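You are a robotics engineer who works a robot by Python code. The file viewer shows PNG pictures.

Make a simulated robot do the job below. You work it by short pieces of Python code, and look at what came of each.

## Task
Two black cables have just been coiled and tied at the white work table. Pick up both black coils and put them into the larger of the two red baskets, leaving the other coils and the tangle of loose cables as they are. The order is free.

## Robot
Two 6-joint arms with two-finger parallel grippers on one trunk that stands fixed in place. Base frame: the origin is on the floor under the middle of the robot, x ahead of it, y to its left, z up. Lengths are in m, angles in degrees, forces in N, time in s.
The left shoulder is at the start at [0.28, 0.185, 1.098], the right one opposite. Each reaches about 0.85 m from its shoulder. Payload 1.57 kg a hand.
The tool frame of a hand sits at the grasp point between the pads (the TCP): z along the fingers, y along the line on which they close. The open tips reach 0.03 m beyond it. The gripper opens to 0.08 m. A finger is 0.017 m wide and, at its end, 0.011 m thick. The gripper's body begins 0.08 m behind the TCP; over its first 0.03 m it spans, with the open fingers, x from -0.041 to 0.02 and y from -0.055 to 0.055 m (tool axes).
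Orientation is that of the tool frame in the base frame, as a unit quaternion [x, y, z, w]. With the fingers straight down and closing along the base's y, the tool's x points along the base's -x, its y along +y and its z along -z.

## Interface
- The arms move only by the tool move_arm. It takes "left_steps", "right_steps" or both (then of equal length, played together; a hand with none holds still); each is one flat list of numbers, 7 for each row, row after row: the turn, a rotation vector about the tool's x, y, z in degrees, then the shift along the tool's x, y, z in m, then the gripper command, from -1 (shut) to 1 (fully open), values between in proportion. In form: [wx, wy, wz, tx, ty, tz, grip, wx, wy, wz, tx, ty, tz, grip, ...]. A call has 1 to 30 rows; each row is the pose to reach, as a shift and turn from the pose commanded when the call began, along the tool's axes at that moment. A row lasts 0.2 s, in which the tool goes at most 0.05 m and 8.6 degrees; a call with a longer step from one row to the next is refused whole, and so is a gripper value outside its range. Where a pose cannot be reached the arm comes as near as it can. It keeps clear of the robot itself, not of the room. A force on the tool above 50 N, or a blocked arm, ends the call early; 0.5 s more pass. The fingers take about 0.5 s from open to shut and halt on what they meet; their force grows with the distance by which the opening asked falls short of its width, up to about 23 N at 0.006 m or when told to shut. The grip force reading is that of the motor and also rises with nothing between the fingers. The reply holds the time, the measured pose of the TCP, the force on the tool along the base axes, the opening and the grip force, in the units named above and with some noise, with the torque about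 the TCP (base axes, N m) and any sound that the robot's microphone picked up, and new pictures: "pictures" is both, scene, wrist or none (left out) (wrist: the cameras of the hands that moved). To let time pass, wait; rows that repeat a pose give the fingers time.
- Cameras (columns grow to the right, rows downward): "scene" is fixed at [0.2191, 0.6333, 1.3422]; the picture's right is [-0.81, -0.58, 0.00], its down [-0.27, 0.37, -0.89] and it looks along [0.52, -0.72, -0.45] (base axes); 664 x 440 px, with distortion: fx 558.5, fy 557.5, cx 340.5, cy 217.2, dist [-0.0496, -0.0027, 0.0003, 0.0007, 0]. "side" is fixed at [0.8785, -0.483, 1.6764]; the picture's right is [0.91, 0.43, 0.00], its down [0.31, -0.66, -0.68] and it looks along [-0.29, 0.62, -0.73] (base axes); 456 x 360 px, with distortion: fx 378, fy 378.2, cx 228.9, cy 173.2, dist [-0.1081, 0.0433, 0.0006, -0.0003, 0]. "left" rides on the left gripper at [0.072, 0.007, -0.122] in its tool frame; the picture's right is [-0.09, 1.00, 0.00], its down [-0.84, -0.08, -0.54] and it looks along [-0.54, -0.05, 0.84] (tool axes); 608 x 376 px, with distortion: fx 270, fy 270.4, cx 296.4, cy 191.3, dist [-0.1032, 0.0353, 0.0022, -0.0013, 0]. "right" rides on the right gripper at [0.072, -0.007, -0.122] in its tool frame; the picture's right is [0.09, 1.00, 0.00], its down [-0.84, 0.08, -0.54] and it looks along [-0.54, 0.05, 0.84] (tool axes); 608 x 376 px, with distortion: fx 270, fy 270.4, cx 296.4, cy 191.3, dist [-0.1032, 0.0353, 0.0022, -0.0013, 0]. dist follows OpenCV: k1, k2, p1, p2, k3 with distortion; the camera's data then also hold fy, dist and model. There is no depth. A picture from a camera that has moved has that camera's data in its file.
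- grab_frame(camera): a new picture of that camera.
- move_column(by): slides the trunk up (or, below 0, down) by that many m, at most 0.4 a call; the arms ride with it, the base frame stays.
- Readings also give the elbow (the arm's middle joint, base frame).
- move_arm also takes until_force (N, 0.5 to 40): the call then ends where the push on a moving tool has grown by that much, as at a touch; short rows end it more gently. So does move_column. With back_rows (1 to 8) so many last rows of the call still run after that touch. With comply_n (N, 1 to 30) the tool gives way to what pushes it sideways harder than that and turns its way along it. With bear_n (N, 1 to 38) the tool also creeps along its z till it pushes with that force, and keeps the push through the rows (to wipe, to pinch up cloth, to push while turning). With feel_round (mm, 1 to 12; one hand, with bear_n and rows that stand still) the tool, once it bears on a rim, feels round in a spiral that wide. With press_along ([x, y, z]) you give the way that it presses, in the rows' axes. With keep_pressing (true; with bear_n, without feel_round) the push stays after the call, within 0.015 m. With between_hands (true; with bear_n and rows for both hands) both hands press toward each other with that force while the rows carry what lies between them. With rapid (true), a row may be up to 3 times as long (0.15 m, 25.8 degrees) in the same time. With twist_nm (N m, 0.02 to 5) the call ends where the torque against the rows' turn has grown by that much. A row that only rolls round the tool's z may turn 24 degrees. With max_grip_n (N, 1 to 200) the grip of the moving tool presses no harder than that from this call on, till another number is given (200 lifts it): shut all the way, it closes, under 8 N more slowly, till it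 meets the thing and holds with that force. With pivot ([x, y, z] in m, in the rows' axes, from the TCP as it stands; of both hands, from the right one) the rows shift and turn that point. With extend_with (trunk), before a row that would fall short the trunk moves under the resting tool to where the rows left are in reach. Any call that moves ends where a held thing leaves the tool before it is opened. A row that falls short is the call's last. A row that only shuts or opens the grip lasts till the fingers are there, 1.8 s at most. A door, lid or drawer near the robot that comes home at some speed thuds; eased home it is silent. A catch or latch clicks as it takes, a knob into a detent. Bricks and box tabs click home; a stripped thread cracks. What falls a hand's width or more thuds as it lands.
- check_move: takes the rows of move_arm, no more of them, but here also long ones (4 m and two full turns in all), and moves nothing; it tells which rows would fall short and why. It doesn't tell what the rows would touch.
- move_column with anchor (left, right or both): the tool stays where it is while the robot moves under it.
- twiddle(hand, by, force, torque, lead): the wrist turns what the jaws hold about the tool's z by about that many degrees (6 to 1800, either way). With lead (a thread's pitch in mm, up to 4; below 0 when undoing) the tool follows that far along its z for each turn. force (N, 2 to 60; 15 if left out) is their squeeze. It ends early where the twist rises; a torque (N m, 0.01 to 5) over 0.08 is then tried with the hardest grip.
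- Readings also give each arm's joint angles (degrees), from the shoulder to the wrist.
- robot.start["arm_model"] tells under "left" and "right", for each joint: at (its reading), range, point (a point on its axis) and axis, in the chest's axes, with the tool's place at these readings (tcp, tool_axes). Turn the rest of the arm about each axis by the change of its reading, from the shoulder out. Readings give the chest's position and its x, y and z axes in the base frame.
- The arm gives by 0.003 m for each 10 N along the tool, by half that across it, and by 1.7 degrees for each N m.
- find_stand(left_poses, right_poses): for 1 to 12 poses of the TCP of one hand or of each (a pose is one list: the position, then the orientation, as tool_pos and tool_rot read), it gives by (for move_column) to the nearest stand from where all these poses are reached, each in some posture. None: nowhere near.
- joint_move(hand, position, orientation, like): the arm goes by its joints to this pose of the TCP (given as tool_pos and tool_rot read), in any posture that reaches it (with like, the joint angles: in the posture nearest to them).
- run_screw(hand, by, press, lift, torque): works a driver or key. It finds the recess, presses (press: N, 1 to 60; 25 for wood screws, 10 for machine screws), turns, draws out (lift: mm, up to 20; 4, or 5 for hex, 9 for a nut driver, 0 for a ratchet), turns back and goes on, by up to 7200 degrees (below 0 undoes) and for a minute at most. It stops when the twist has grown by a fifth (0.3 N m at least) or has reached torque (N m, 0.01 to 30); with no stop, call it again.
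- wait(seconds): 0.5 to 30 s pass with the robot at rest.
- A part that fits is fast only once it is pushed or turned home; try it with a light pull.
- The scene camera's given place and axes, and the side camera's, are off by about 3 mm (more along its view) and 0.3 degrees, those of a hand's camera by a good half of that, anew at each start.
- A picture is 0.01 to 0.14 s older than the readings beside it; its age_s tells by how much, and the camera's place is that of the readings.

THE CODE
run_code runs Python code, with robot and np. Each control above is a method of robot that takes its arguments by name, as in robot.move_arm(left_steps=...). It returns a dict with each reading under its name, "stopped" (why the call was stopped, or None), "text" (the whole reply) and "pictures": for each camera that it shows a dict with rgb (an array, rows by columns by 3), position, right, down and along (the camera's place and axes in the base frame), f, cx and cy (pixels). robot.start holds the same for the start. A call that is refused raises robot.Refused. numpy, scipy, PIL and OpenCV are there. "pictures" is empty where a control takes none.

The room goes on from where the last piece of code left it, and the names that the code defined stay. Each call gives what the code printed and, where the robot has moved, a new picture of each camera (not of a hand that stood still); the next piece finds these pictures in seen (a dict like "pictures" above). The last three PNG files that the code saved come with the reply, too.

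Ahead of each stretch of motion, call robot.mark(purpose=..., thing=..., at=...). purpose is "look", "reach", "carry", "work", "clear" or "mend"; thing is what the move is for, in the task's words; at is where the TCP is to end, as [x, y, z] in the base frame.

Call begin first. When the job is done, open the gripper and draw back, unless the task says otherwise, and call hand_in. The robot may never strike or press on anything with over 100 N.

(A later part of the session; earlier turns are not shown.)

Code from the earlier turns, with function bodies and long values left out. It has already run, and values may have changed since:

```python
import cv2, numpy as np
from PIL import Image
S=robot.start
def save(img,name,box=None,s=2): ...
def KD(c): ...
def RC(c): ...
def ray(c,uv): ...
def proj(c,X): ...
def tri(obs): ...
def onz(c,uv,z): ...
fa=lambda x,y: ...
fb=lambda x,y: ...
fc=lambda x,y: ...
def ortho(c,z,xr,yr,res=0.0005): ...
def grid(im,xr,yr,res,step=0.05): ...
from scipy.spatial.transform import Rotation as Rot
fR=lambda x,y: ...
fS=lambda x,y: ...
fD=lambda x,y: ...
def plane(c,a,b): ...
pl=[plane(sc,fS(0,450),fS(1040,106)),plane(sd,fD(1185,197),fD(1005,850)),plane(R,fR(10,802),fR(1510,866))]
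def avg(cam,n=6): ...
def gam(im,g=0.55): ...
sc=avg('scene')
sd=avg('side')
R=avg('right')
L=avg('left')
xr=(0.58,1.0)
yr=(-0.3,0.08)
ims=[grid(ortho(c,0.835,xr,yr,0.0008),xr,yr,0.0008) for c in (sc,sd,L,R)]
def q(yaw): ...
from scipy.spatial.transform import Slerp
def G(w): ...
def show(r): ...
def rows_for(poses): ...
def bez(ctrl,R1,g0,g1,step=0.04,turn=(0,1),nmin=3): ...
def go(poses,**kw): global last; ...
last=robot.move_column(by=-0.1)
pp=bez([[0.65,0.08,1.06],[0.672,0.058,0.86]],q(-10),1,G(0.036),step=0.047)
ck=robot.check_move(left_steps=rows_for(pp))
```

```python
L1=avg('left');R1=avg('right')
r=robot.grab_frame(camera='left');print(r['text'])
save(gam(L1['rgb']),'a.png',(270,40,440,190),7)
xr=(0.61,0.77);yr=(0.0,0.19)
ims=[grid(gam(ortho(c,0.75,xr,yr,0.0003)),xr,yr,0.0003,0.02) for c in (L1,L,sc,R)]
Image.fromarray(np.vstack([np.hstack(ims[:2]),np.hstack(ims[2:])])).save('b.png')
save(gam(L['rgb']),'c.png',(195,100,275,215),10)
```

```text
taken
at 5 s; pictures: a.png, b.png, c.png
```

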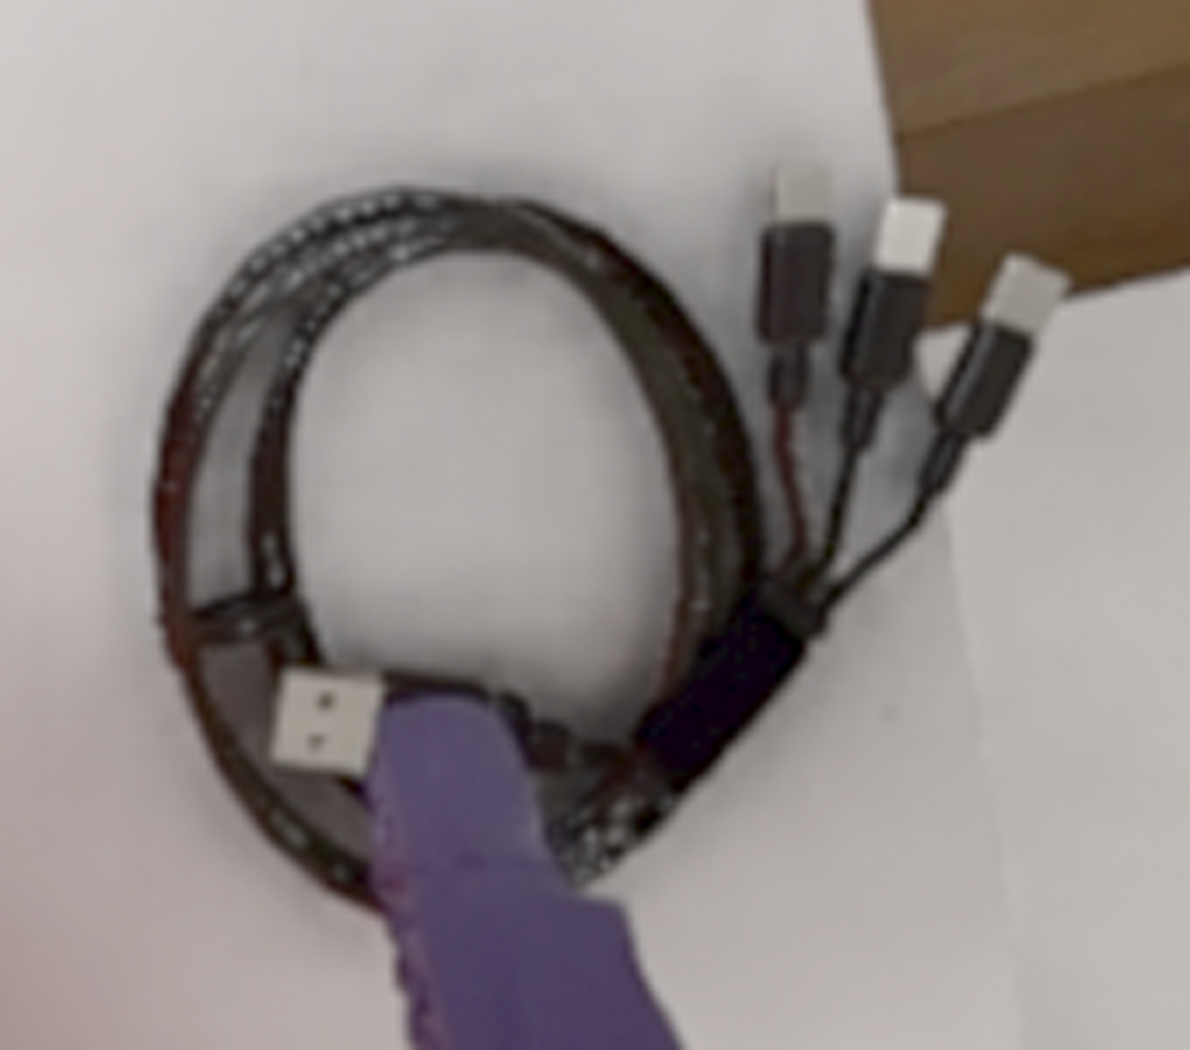

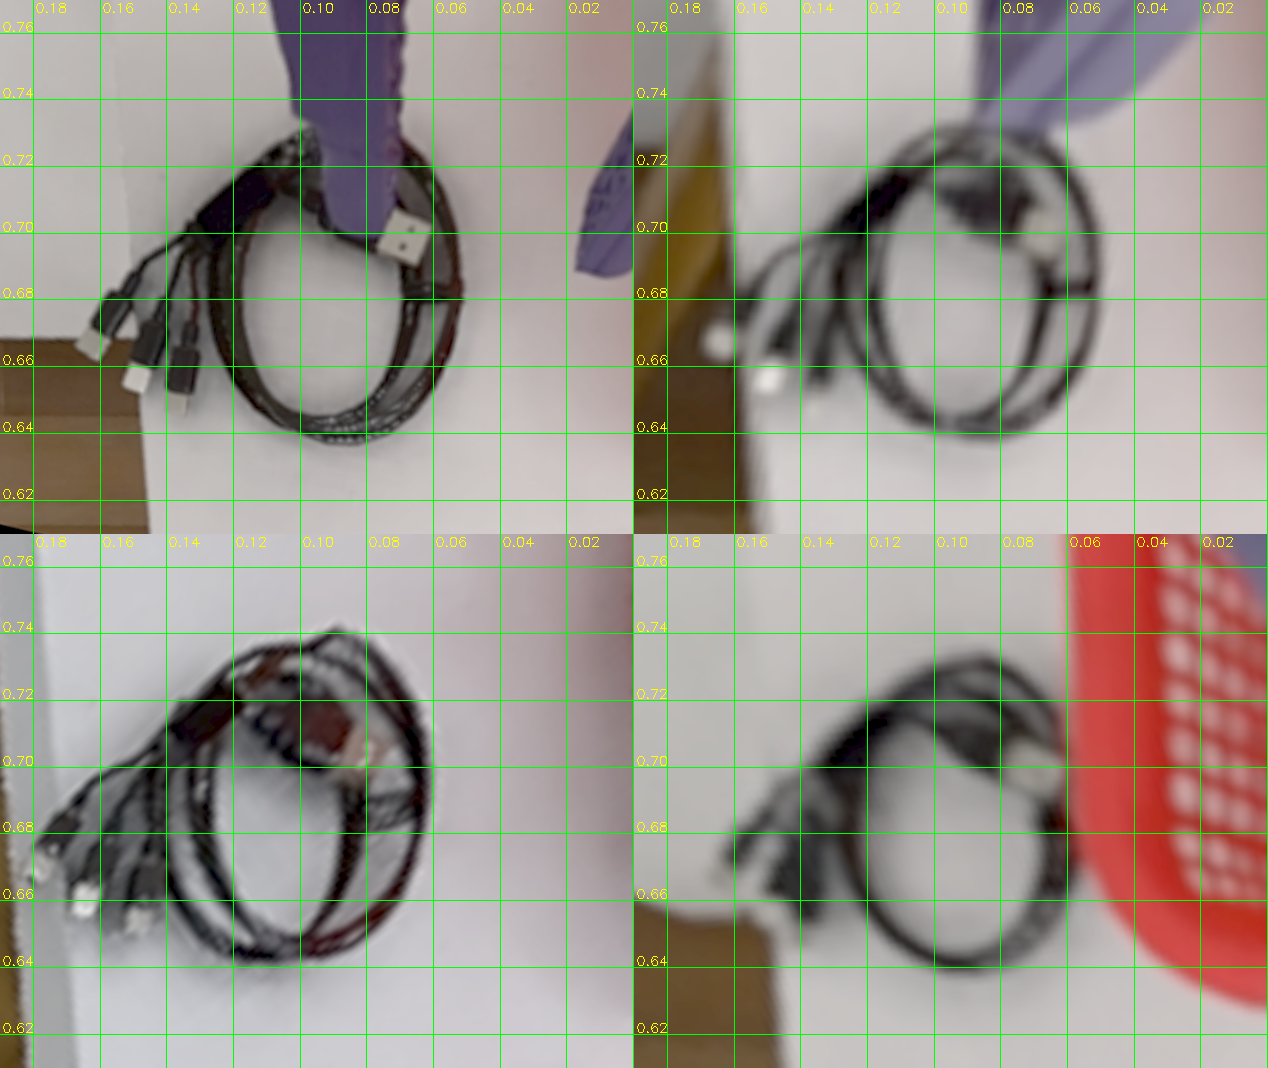

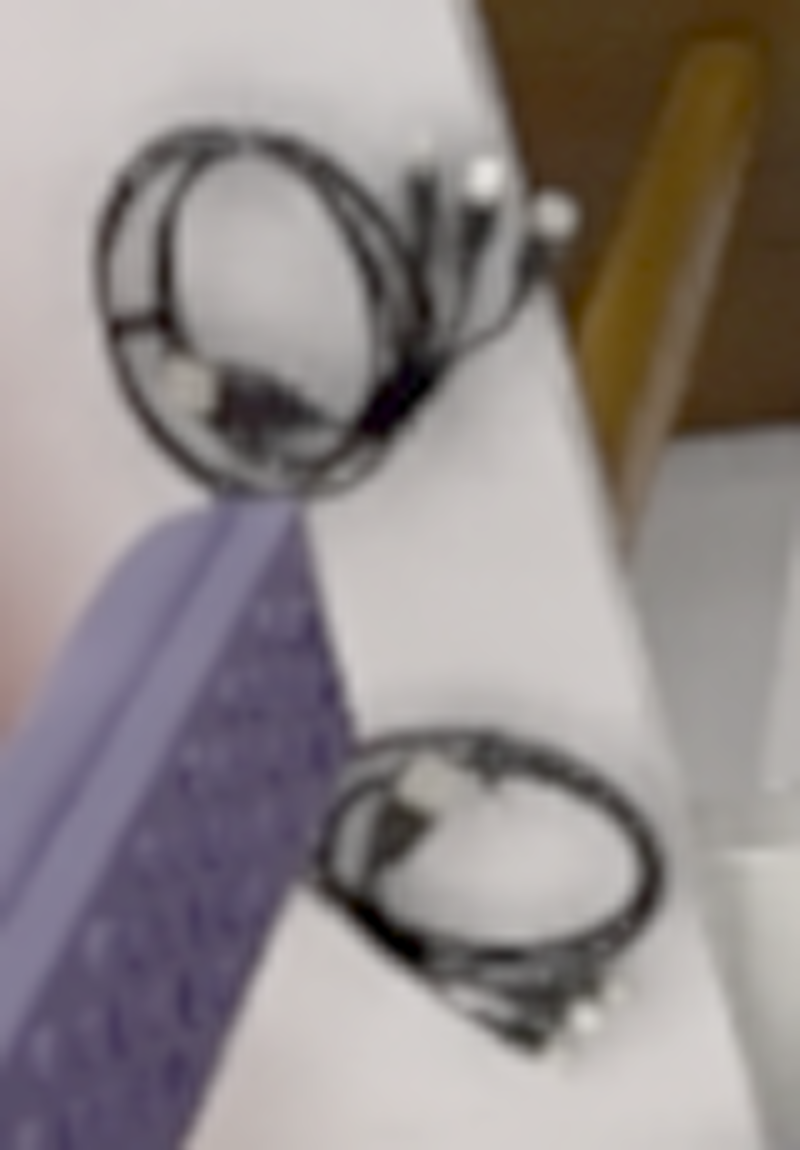

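```python
cmdR=q(-10)
def rows_for(poses):
    p0=np.array(last['left_tool_pos']);R0=cmdR;out=[]
    for p,Rr,g in poses:
        out+=list((R0.inv()*Rr).as_rotvec(degrees=True))+list(R0.inv().apply(np.array(p)-p0))+[float(np.clip(g,-1,1))]
    return [float(v) for v in out]
def go(poses,**kw):
    global last,cmdR
    last=robot.move_arm(left_steps=rows_for(poses),**kw);show(last)
    cmdR=poses[-1][1] if not last['stopped'] else Rot.from_quat(last['left_tool_rot'])
    return last
robot.mark(purpose='reach',thing='nearer black coil',at=[0.674,0.062,0.771])
go(bez([[0.674,0.062,0.785]],q(-10),G(0.036),G(0.036),step=0.03),pictures='none')
if not last['stopped']:
    go([([0.674,0.062,z],q(-10),G(0.036)) for z in (0.780,0.7755,0.771)],until_force=4,pictures='none')
```

```text
{'stopped': None, 'time': 5.9, 'left_tool_pos': [0.6754, 0.0633, 0.7844], 'left_tool_rot': [0.088, 0.996, 0.001, -0.003], 'left_wrist_force': [-0.3, 0.1, 0.4], 'left_wrist_torque': [0.01, -0.02, 0.03], 'left_opening': 0.0359, 'left_finger_force': 0.1, 'left_joint angles': [-17.2, 37.7, 0.0, 109.9, -0.1, 32.7, 7.3], 'chest position': [0.2798, 0.0002, 0.9981]}
{'stopped': None, 'time': 7.0, 'left_tool_pos': [0.6733, 0.0614, 0.7716], 'left_tool_rot': [0.088, 0.996, 0.001, -0.003], 'left_wrist_force': [-0.1, -0.2, 0.1], 'left_wrist_torque': [0.01, 0.0, 0.01], 'left_opening': 0.0359, 'left_finger_force': 0.0, 'left_joint angles': [-17.5, 39.4, 0.0, 110.3, -0.1, 30.6, 7.7], 'chest position': [0.2798, 0.0002, 0.998]}
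at 7 s; pictures: scene, left, side
```

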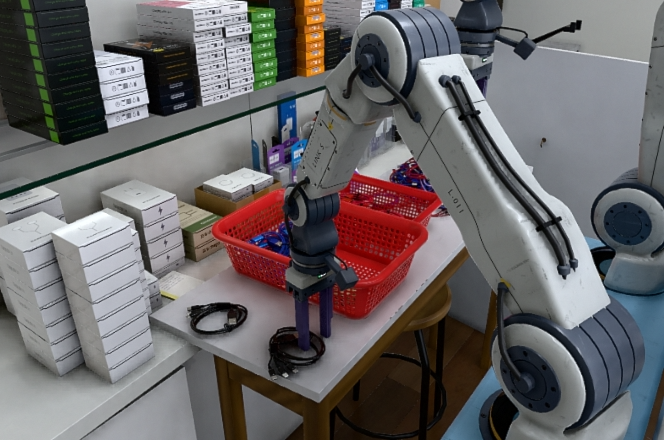

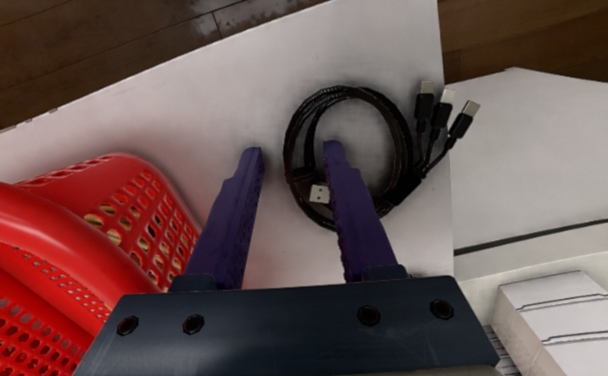

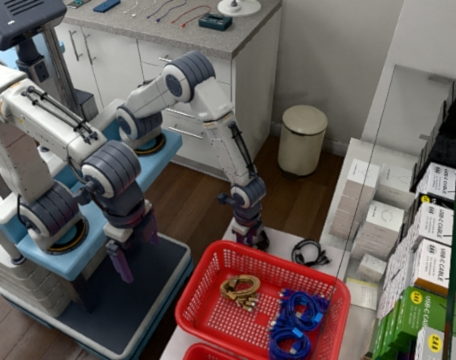

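```python
L2=avg('left')
xr=(0.61,0.75);yr=(0.02,0.18)
out=[]
for z in (0.736,0.742,0.748):
    a=gam(ortho(L1,z,xr,yr,0.0003)).mean(2);b=gam(ortho(L2,z,xr,yr,0.0003)).mean(2)
    out.append(np.stack([a,b,b],2).astype(np.uint8))
Image.fromarray(np.hstack(out)).save('a.png')
save(gam(L2['rgb']),'b.png',(230,60,490,250),5)
save(gam(seen['scene']['rgb']),'c.png',(250,280,360,390),9)
f1=lambda x,y:(270+(x+.5)/7-.5,40+(y+.5)/7-.5)
print(tri([(L1,f1(911,235)),(L2,(447.5,96))]),tri([(L1,f1(1026,295)),(L2,(470.5,108))]))
```

```text
(array([0.6568, 0.1498, 0.7489]), [0.0003, 0.0003]) (array([0.6671, 0.1633, 0.7482]), [0.0004, 0.0004])
at 7 s; pictures: a.png, b.png, c.png
```

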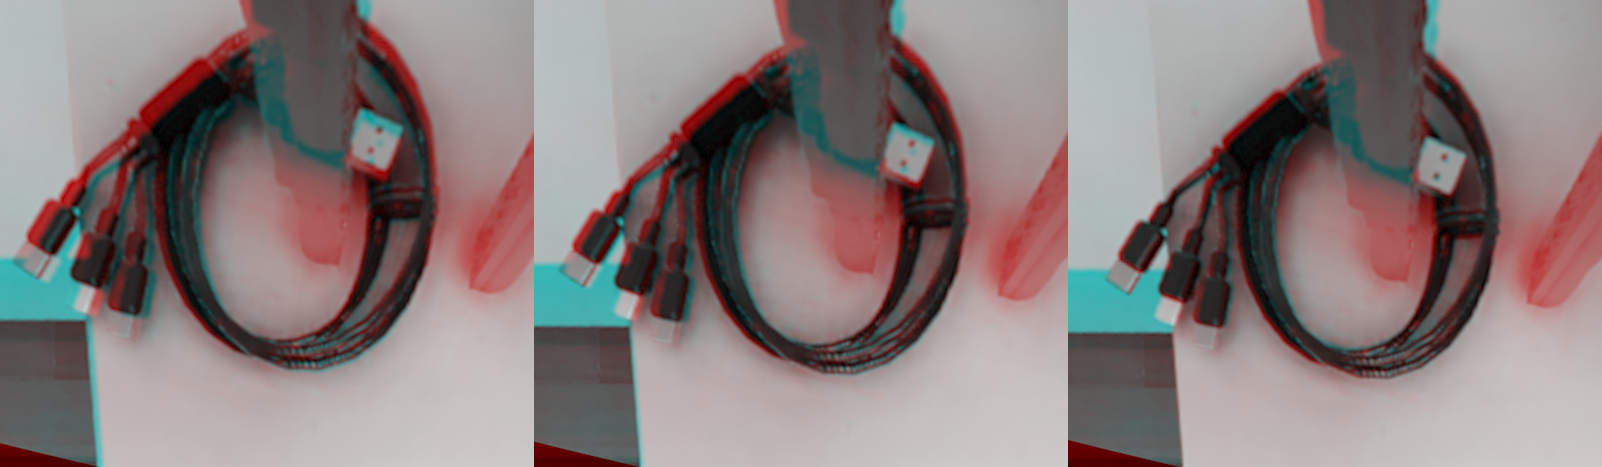

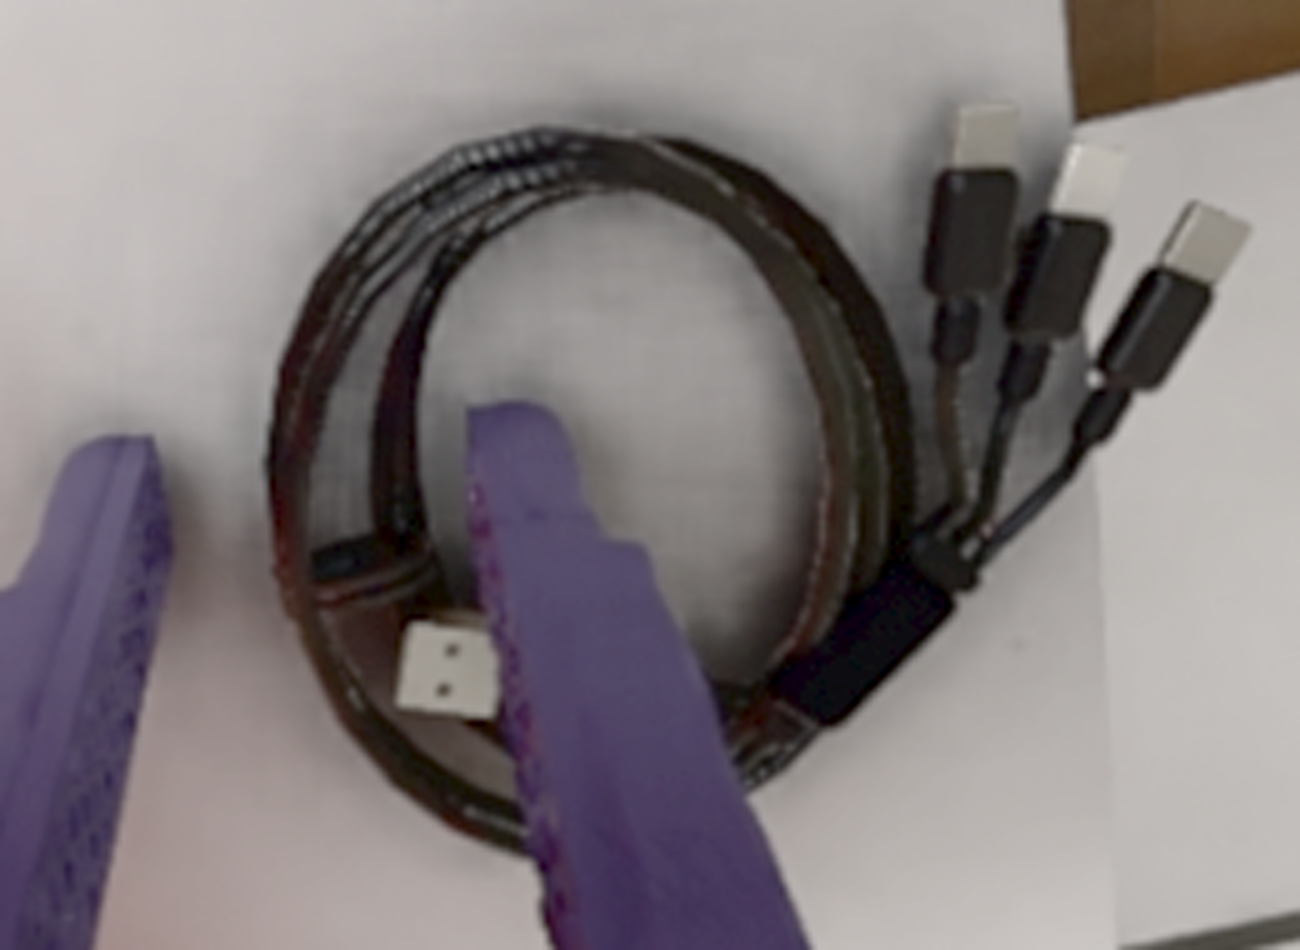

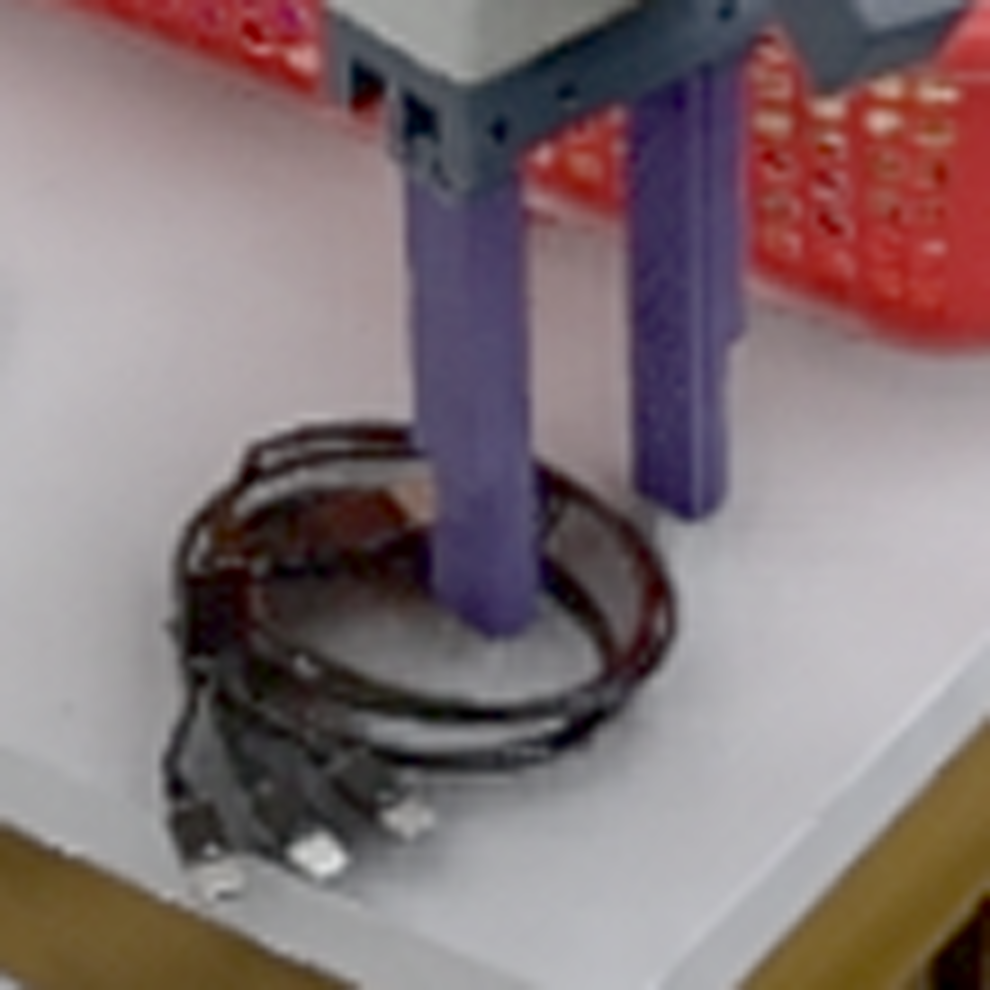

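```python
last=robot.move_arm(left_steps=[0,0,0,0,0,0,-1],max_grip_n=18);show(last)
```

```text
{'stopped': None, 'time': 8.9, 'left_tool_pos': [0.6729, 0.0612, 0.7715], 'left_tool_rot': [0.087, 0.996, 0.0, -0.001], 'left_wrist_force': [0.5, -1.1, 0.9], 'left_wrist_torque': [-0.01, 0.02, 0.0], 'left_opening': 0.0104, 'left_finger_force': 22.8, 'left_joint angles': [-17.5, 39.3, 0.0, 110.6, 0.2, 30.2, 7.3], 'chest position': [0.2798, 0.0002, 0.998]}
at 9 s; pictures: scene, left, side
```

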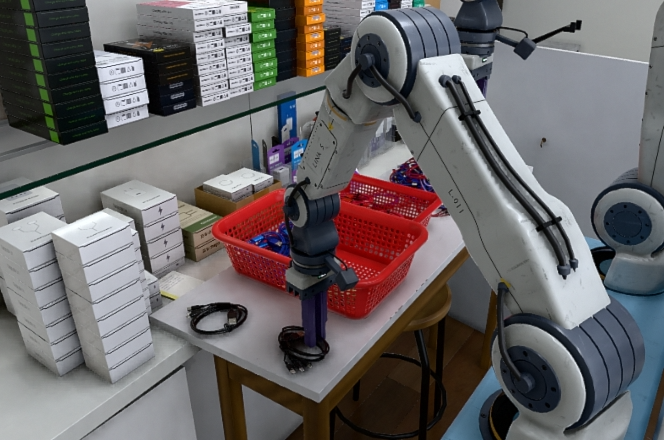

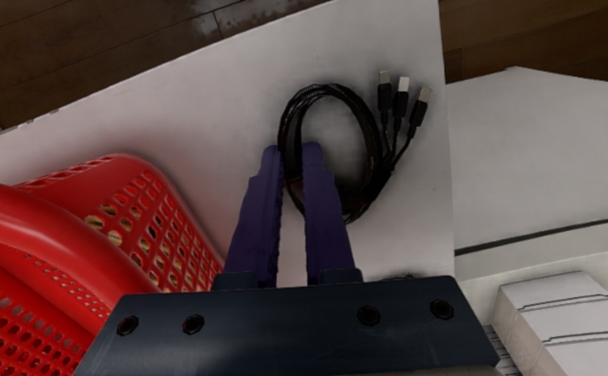

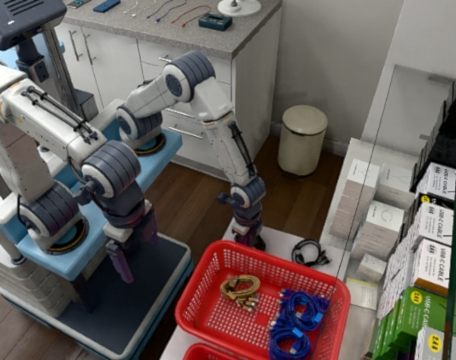

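```python
save(gam(seen['left']['rgb']),'a.png',(230,50,490,250),4)
robot.mark(purpose='carry',thing='nearer black coil',at=[0.69,-0.155,0.785])
go(bez([[0.674,0.063,0.86],[0.68,0.055,0.93]],q(-25),-1,-1,step=0.03,turn=(0.4,1)),pictures='both')
save(gam(last['pictures']['left']['rgb']),'b.png',(230,50,490,250),4)
save(gam(last['pictures']['scene']['rgb']),'c.png',(230,200,380,340),7)
```

```text
{'stopped': None, 'time': 10.9, 'left_tool_pos': [0.6798, 0.0545, 0.9289], 'left_tool_rot': [0.217, 0.976, -0.001, 0.0], 'left_wrist_force': [0.0, -0.4, -0.8], 'left_wrist_torque': [0.01, 0.0, 0.0], 'left_opening': 0.0093, 'left_finger_force': 21.4, 'left_joint angles': [-18.0, 22.6, 0.0, 101.3, 0.1, 55.9, -7.0], 'chest position': [0.2798, 0.0002, 0.998]}
at 11 s; pictures: scene, left, side, a.png, b.png, c.png
```

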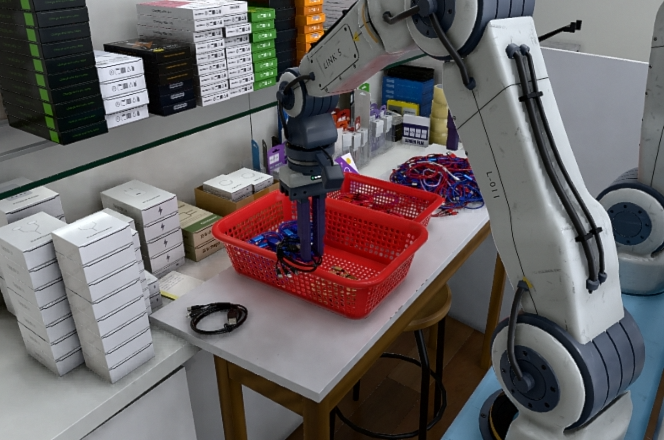

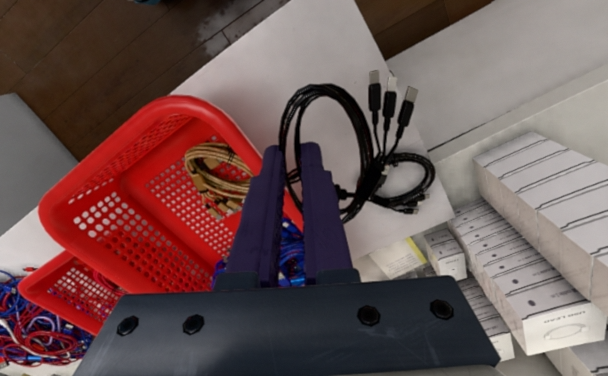

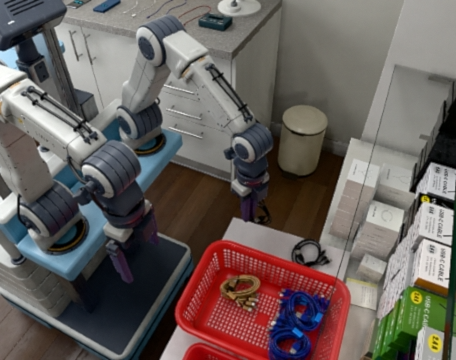

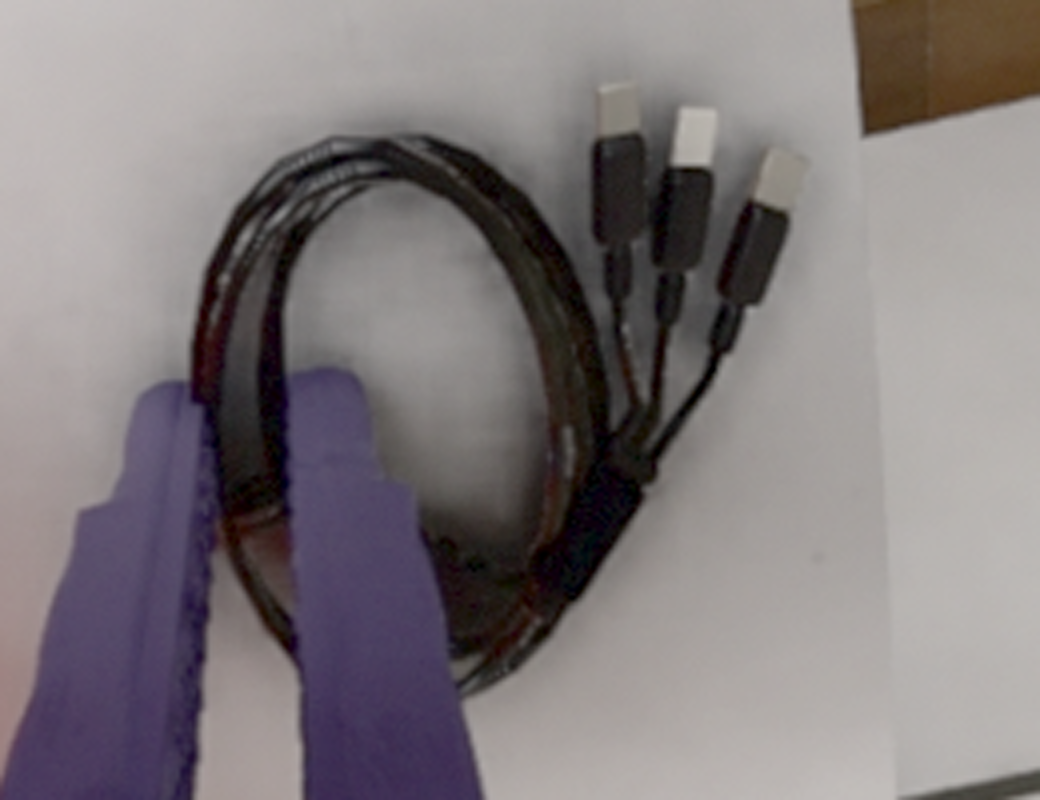

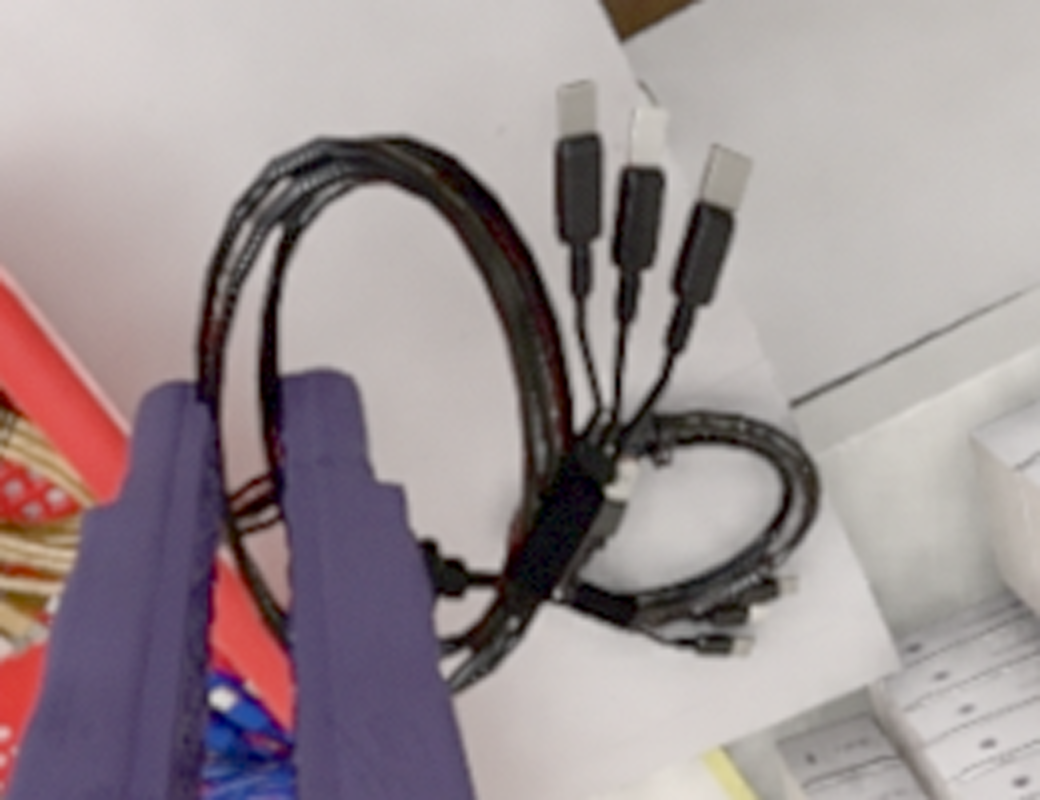

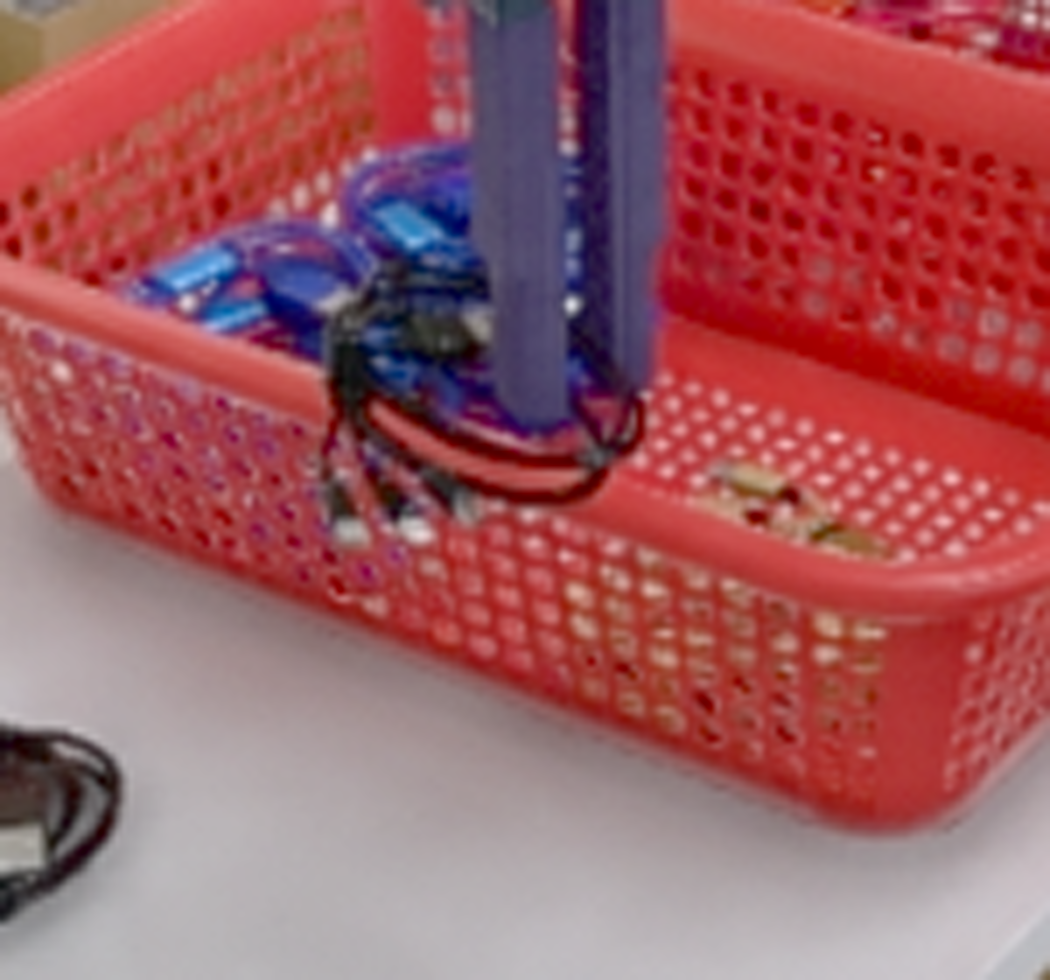

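```python
L3=last['pictures']['left']
pp=bez([[0.71,-0.02,0.95],[0.71,-0.15,0.96],[0.69,-0.15,0.86]],q(-95),-1,-1,step=0.035)
ck=robot.check_move(left_steps=rows_for(pp+[([0.688,-0.15,0.78],q(-95),-1)]));print(ck['text'])
print(last['right_tool_pos'],last['right_elbow'])
xr=(0.62,0.86);yr=(-0.26,0.0)
ims=[grid(gam(ortho(c,0.747,xr,yr,0.0005),0.7),xr,yr,0.0005,0.05) for c in (L3,R1,sd)]
Image.fromarray(np.hstack(ims)).save('a.png')
xr=(0.77,0.93);yr=(0.04,0.2)
ims=[grid(gam(ortho(c,0.75,xr,yr,0.0003)),xr,yr,0.0003,0.02) for c in (L3,L,sc,sd)]
Image.fromarray(np.vstack([np.hstack(ims[:2]),np.hstack(ims[2:])])).save('b.png')
save(gam(last['pictures']['side']['rgb'],0.7),'c.png',(0,20,300,300),4)
```

```text
every row is in reach
[0.5686, -0.2181, 1.0595] [0.2798, -0.1844, 1.3293]
Traceback (most recent call last):
  File "code11", line 12, in <module>
    save(gam(last['pictures']['side']['rgb'],0.7),'c.png',(0,20,300,300),4)
             ~~~~~~~~~~~~~~~~^^^^^^^^
KeyError: 'side'
at 11 s; pictures: scene, side, a.png, b.png
```

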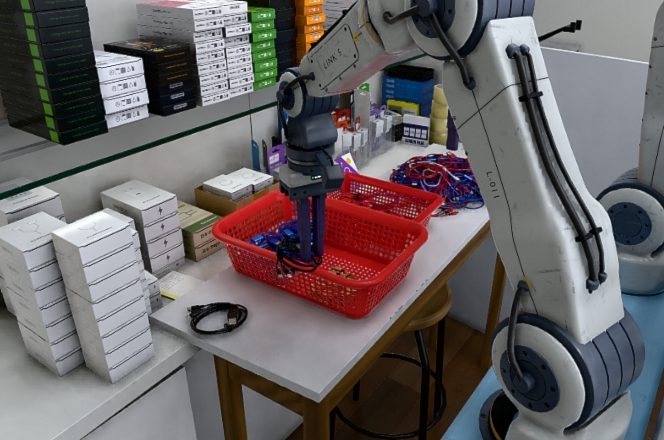

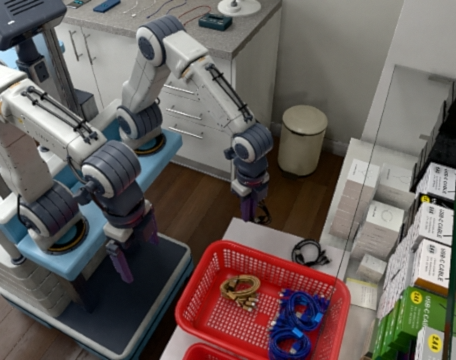

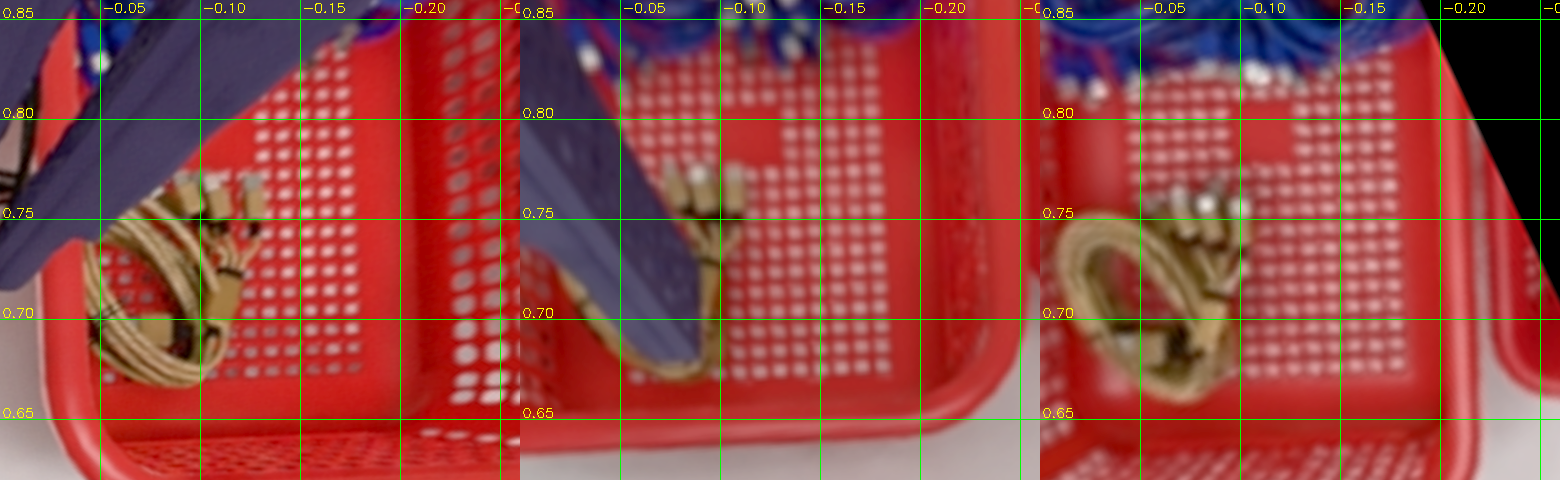

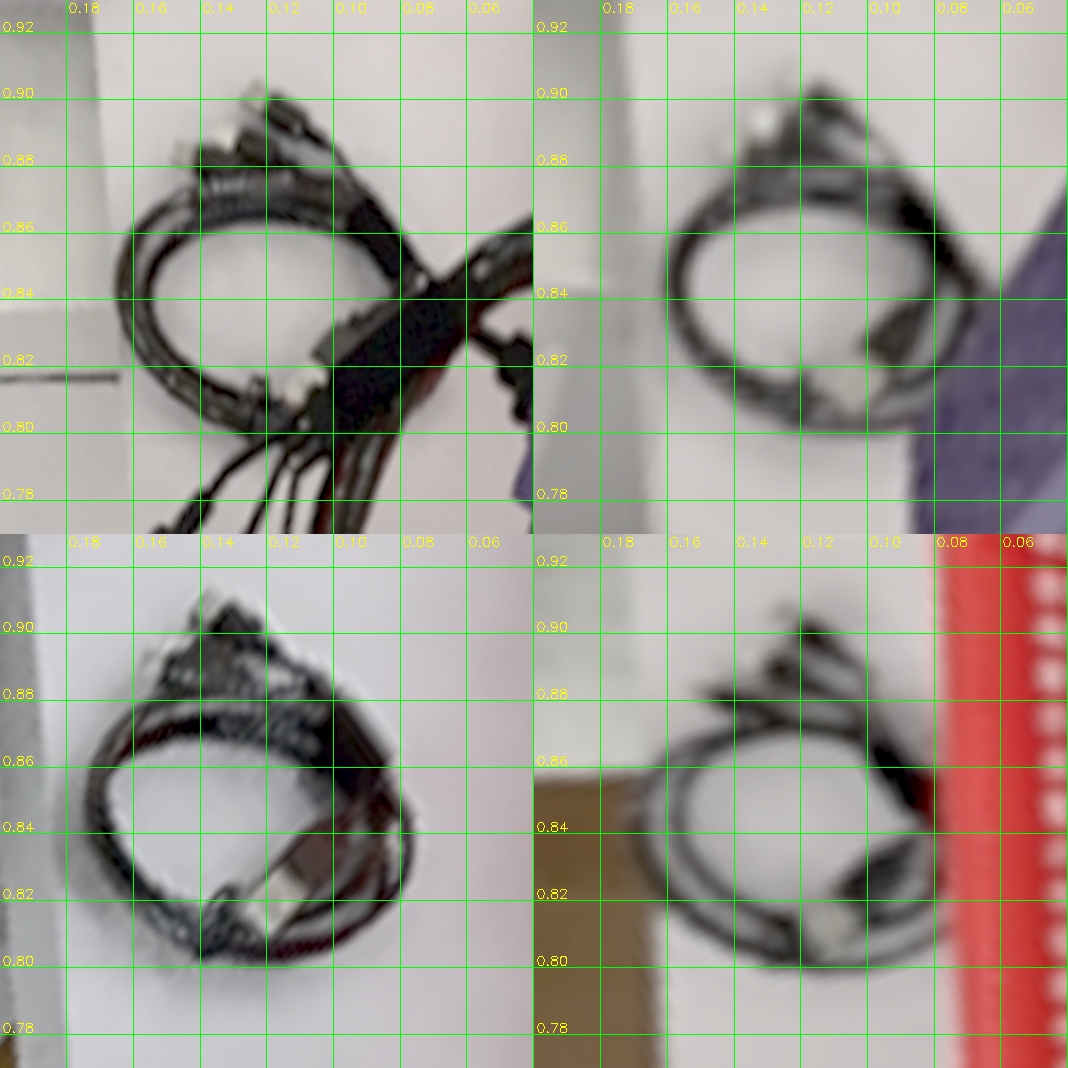

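```python
robot.mark(purpose='carry',thing='nearer black coil',at=[0.685,-0.15,0.785])
go(bez([[0.71,-0.02,0.95],[0.71,-0.15,0.97],[0.688,-0.15,0.835]],q(-95),-1,-1,step=0.035))
```

```text
{'stopped': None, 'time': 13.9, 'left_tool_pos': [0.6885, -0.1498, 0.8349], 'left_tool_rot': [0.737, 0.676, 0.0, -0.001], 'left_wrist_force': [0.1, 0.0, -0.2], 'left_wrist_torque': [-0.01, -0.01, 0.0], 'left_opening': 0.0092, 'left_finger_force': 20.9, 'left_joint angles': [-39.3, 47.9, 0.0, 76.0, -0.1, 56.3, -55.6], 'chest position': [0.2798, 0.0001, 0.998]}
at 14 s; pictures: scene, left, side
```

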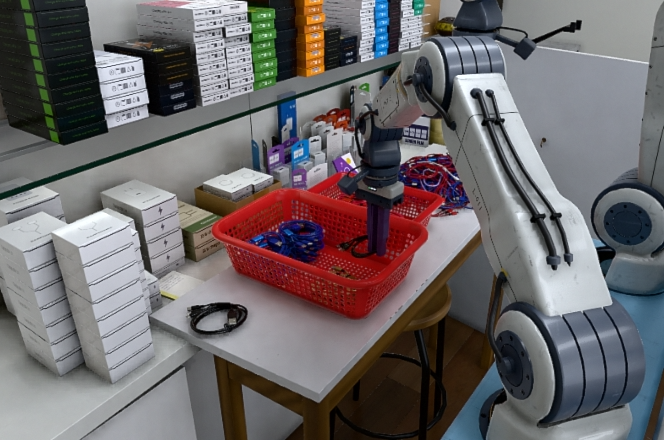

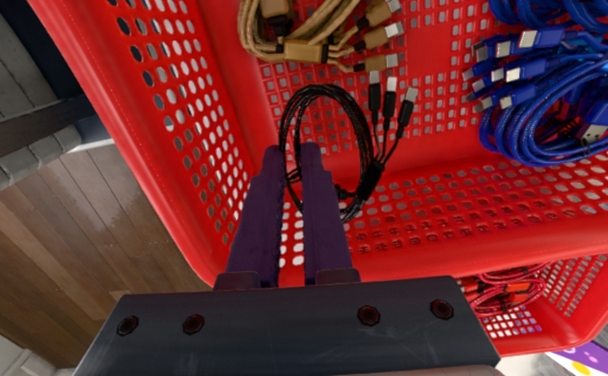

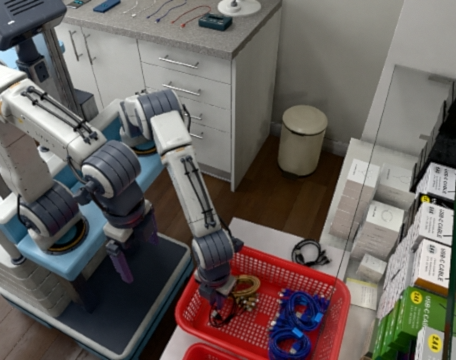

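```python
L4=seen['left'];p=np.array(last['left_tool_pos']);pin=p+[0,0,-0.026]
for uv,X0 in (((412,93),[0.6671,0.1633,0.7482]),((392,84),[0.6568,0.1498,0.7489]),((374,77),[0.649,0.137,0.747]),((320,85),[0.638,0.088,0.752])):
    o,d=ray(L4,uv);rr=np.linalg.norm(np.array(X0)-[0.673,0.061,0.745])
    b=d@(o-pin);c=(o-pin)@(o-pin)-rr**2
    print((o+d*(-b+np.sqrt(max(0,b*b-c)))).round(4))
xr=(0.62,0.86);yr=(-0.26,-0.04)
Image.fromarray(np.hstack([grid(gam(ortho(L4,z,xr,yr,0.0004),0.7),xr,yr,0.0004,0.02) for z in (0.745,0.76)])).save('a.png')
```

```text
[ 0.7766 -0.1354  0.7585]
[ 0.7613 -0.1262  0.7609]
[ 0.7477 -0.1186  0.7656]
[ 0.7093 -0.1105  0.8019]
at 14 s; pictures: a.png
```

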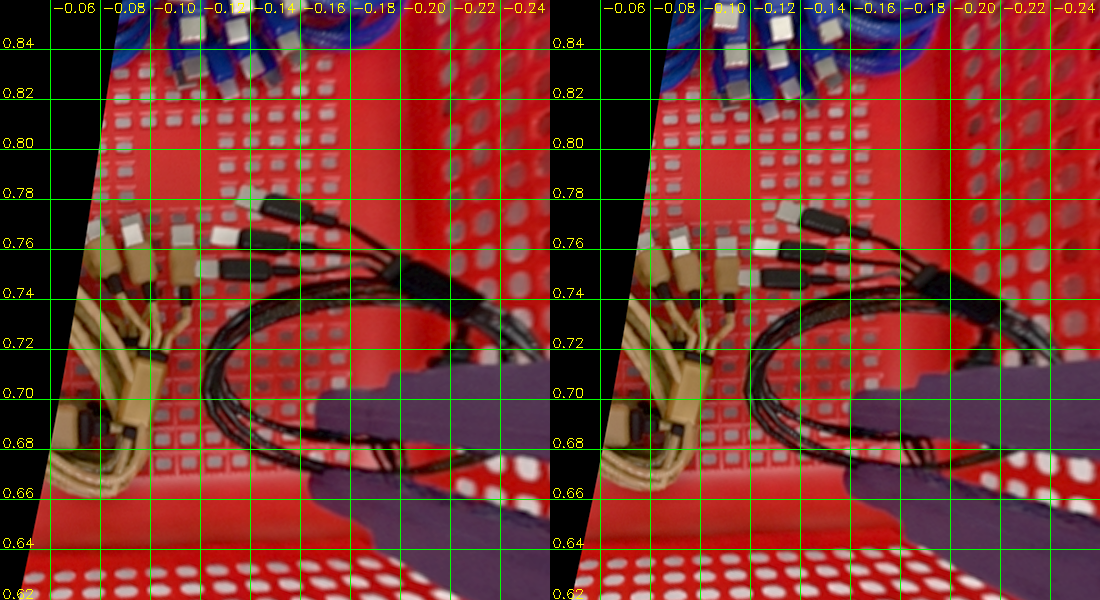

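```python
p=np.array(last['left_tool_pos']);T=np.array([0.684,-0.152,0.784])
robot.mark(purpose='carry',thing='nearer black coil',at=list(map(float,T)))
go([(p+(T-p)*i/10,q(-95),-1) for i in range(1,11)],until_force=4)
print(last['text'][:400])
```

```text
{'stopped': None, 'time': 16.5, 'left_tool_pos': [0.6842, -0.1521, 0.7838], 'left_tool_rot': [0.737, 0.676, 0.001, -0.001], 'left_wrist_force': [0.7, 0.0, 0.9], 'left_wrist_torque': [0.03, -0.04, -0.07], 'left_opening': 0.0092, 'left_finger_force': 20.9, 'left_joint angles': [-40.0, 52.4, 0.0, 77.8, -0.2, 49.9, -54.9], 'chest position': [0.2798, 0.0001, 0.9981]}
time: 16.5
left_tool_pos: [0.6842, -0.1521, 0.7838]
left_tool_rot: [0.737, 0.676, 0.001, -0.001]
left_wrist_force: [0.7, 0.0, 0.9]
left_wrist_torque: [0.03, -0.04, -0.07]
left_opening: 0.0092
left_finger_force: 20.9
left_joint angles: [-40.0, 52.4, 0.0, 77.8, -0.2, 49.9, -54.9]
left_elbow: [0.4958, 0.0047, 1.1714]
right_tool_pos: [0.5686, -0.2182, 1.0595]
right_tool_rot: [0.0, 1.0, 0.001, 0.0]
rig
at 17 s; pictures: scene, left, side
```

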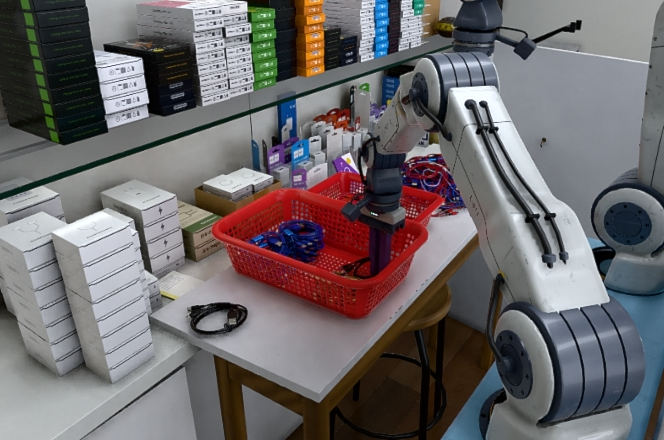

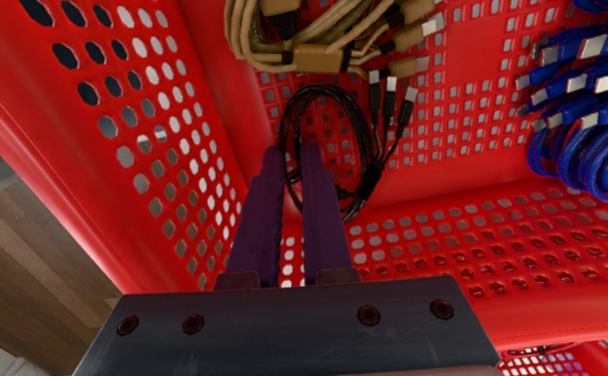

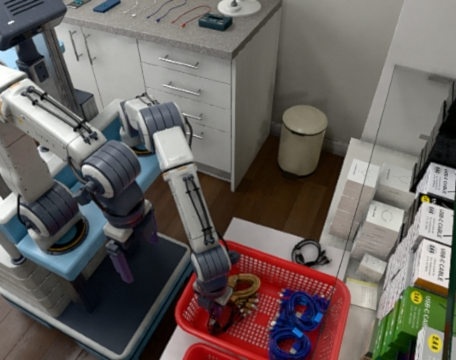

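```python
robot.mark(purpose='clear',thing='nearer black coil',at=[0.688,-0.15,0.86])
p=np.array(last['left_tool_pos'])
go([(p,q(-95),G(w)) for w in (0.018,0.028,0.034,0.034)])
```

```text
{'stopped': None, 'time': 17.7, 'left_tool_pos': [0.6845, -0.1517, 0.785], 'left_tool_rot': [0.737, 0.676, 0.001, -0.001], 'left_wrist_force': [-0.2, -0.1, 0.6], 'left_wrist_torque': [0.0, -0.02, 0.01], 'left_opening': 0.0339, 'left_finger_force': 0.0, 'left_joint angles': [-39.9, 52.3, 0.0, 78.1, -0.2, 49.7, -55.0], 'chest position': [0.2798, 0.0002, 0.998]}
at 18 s; pictures: scene, left, side
```

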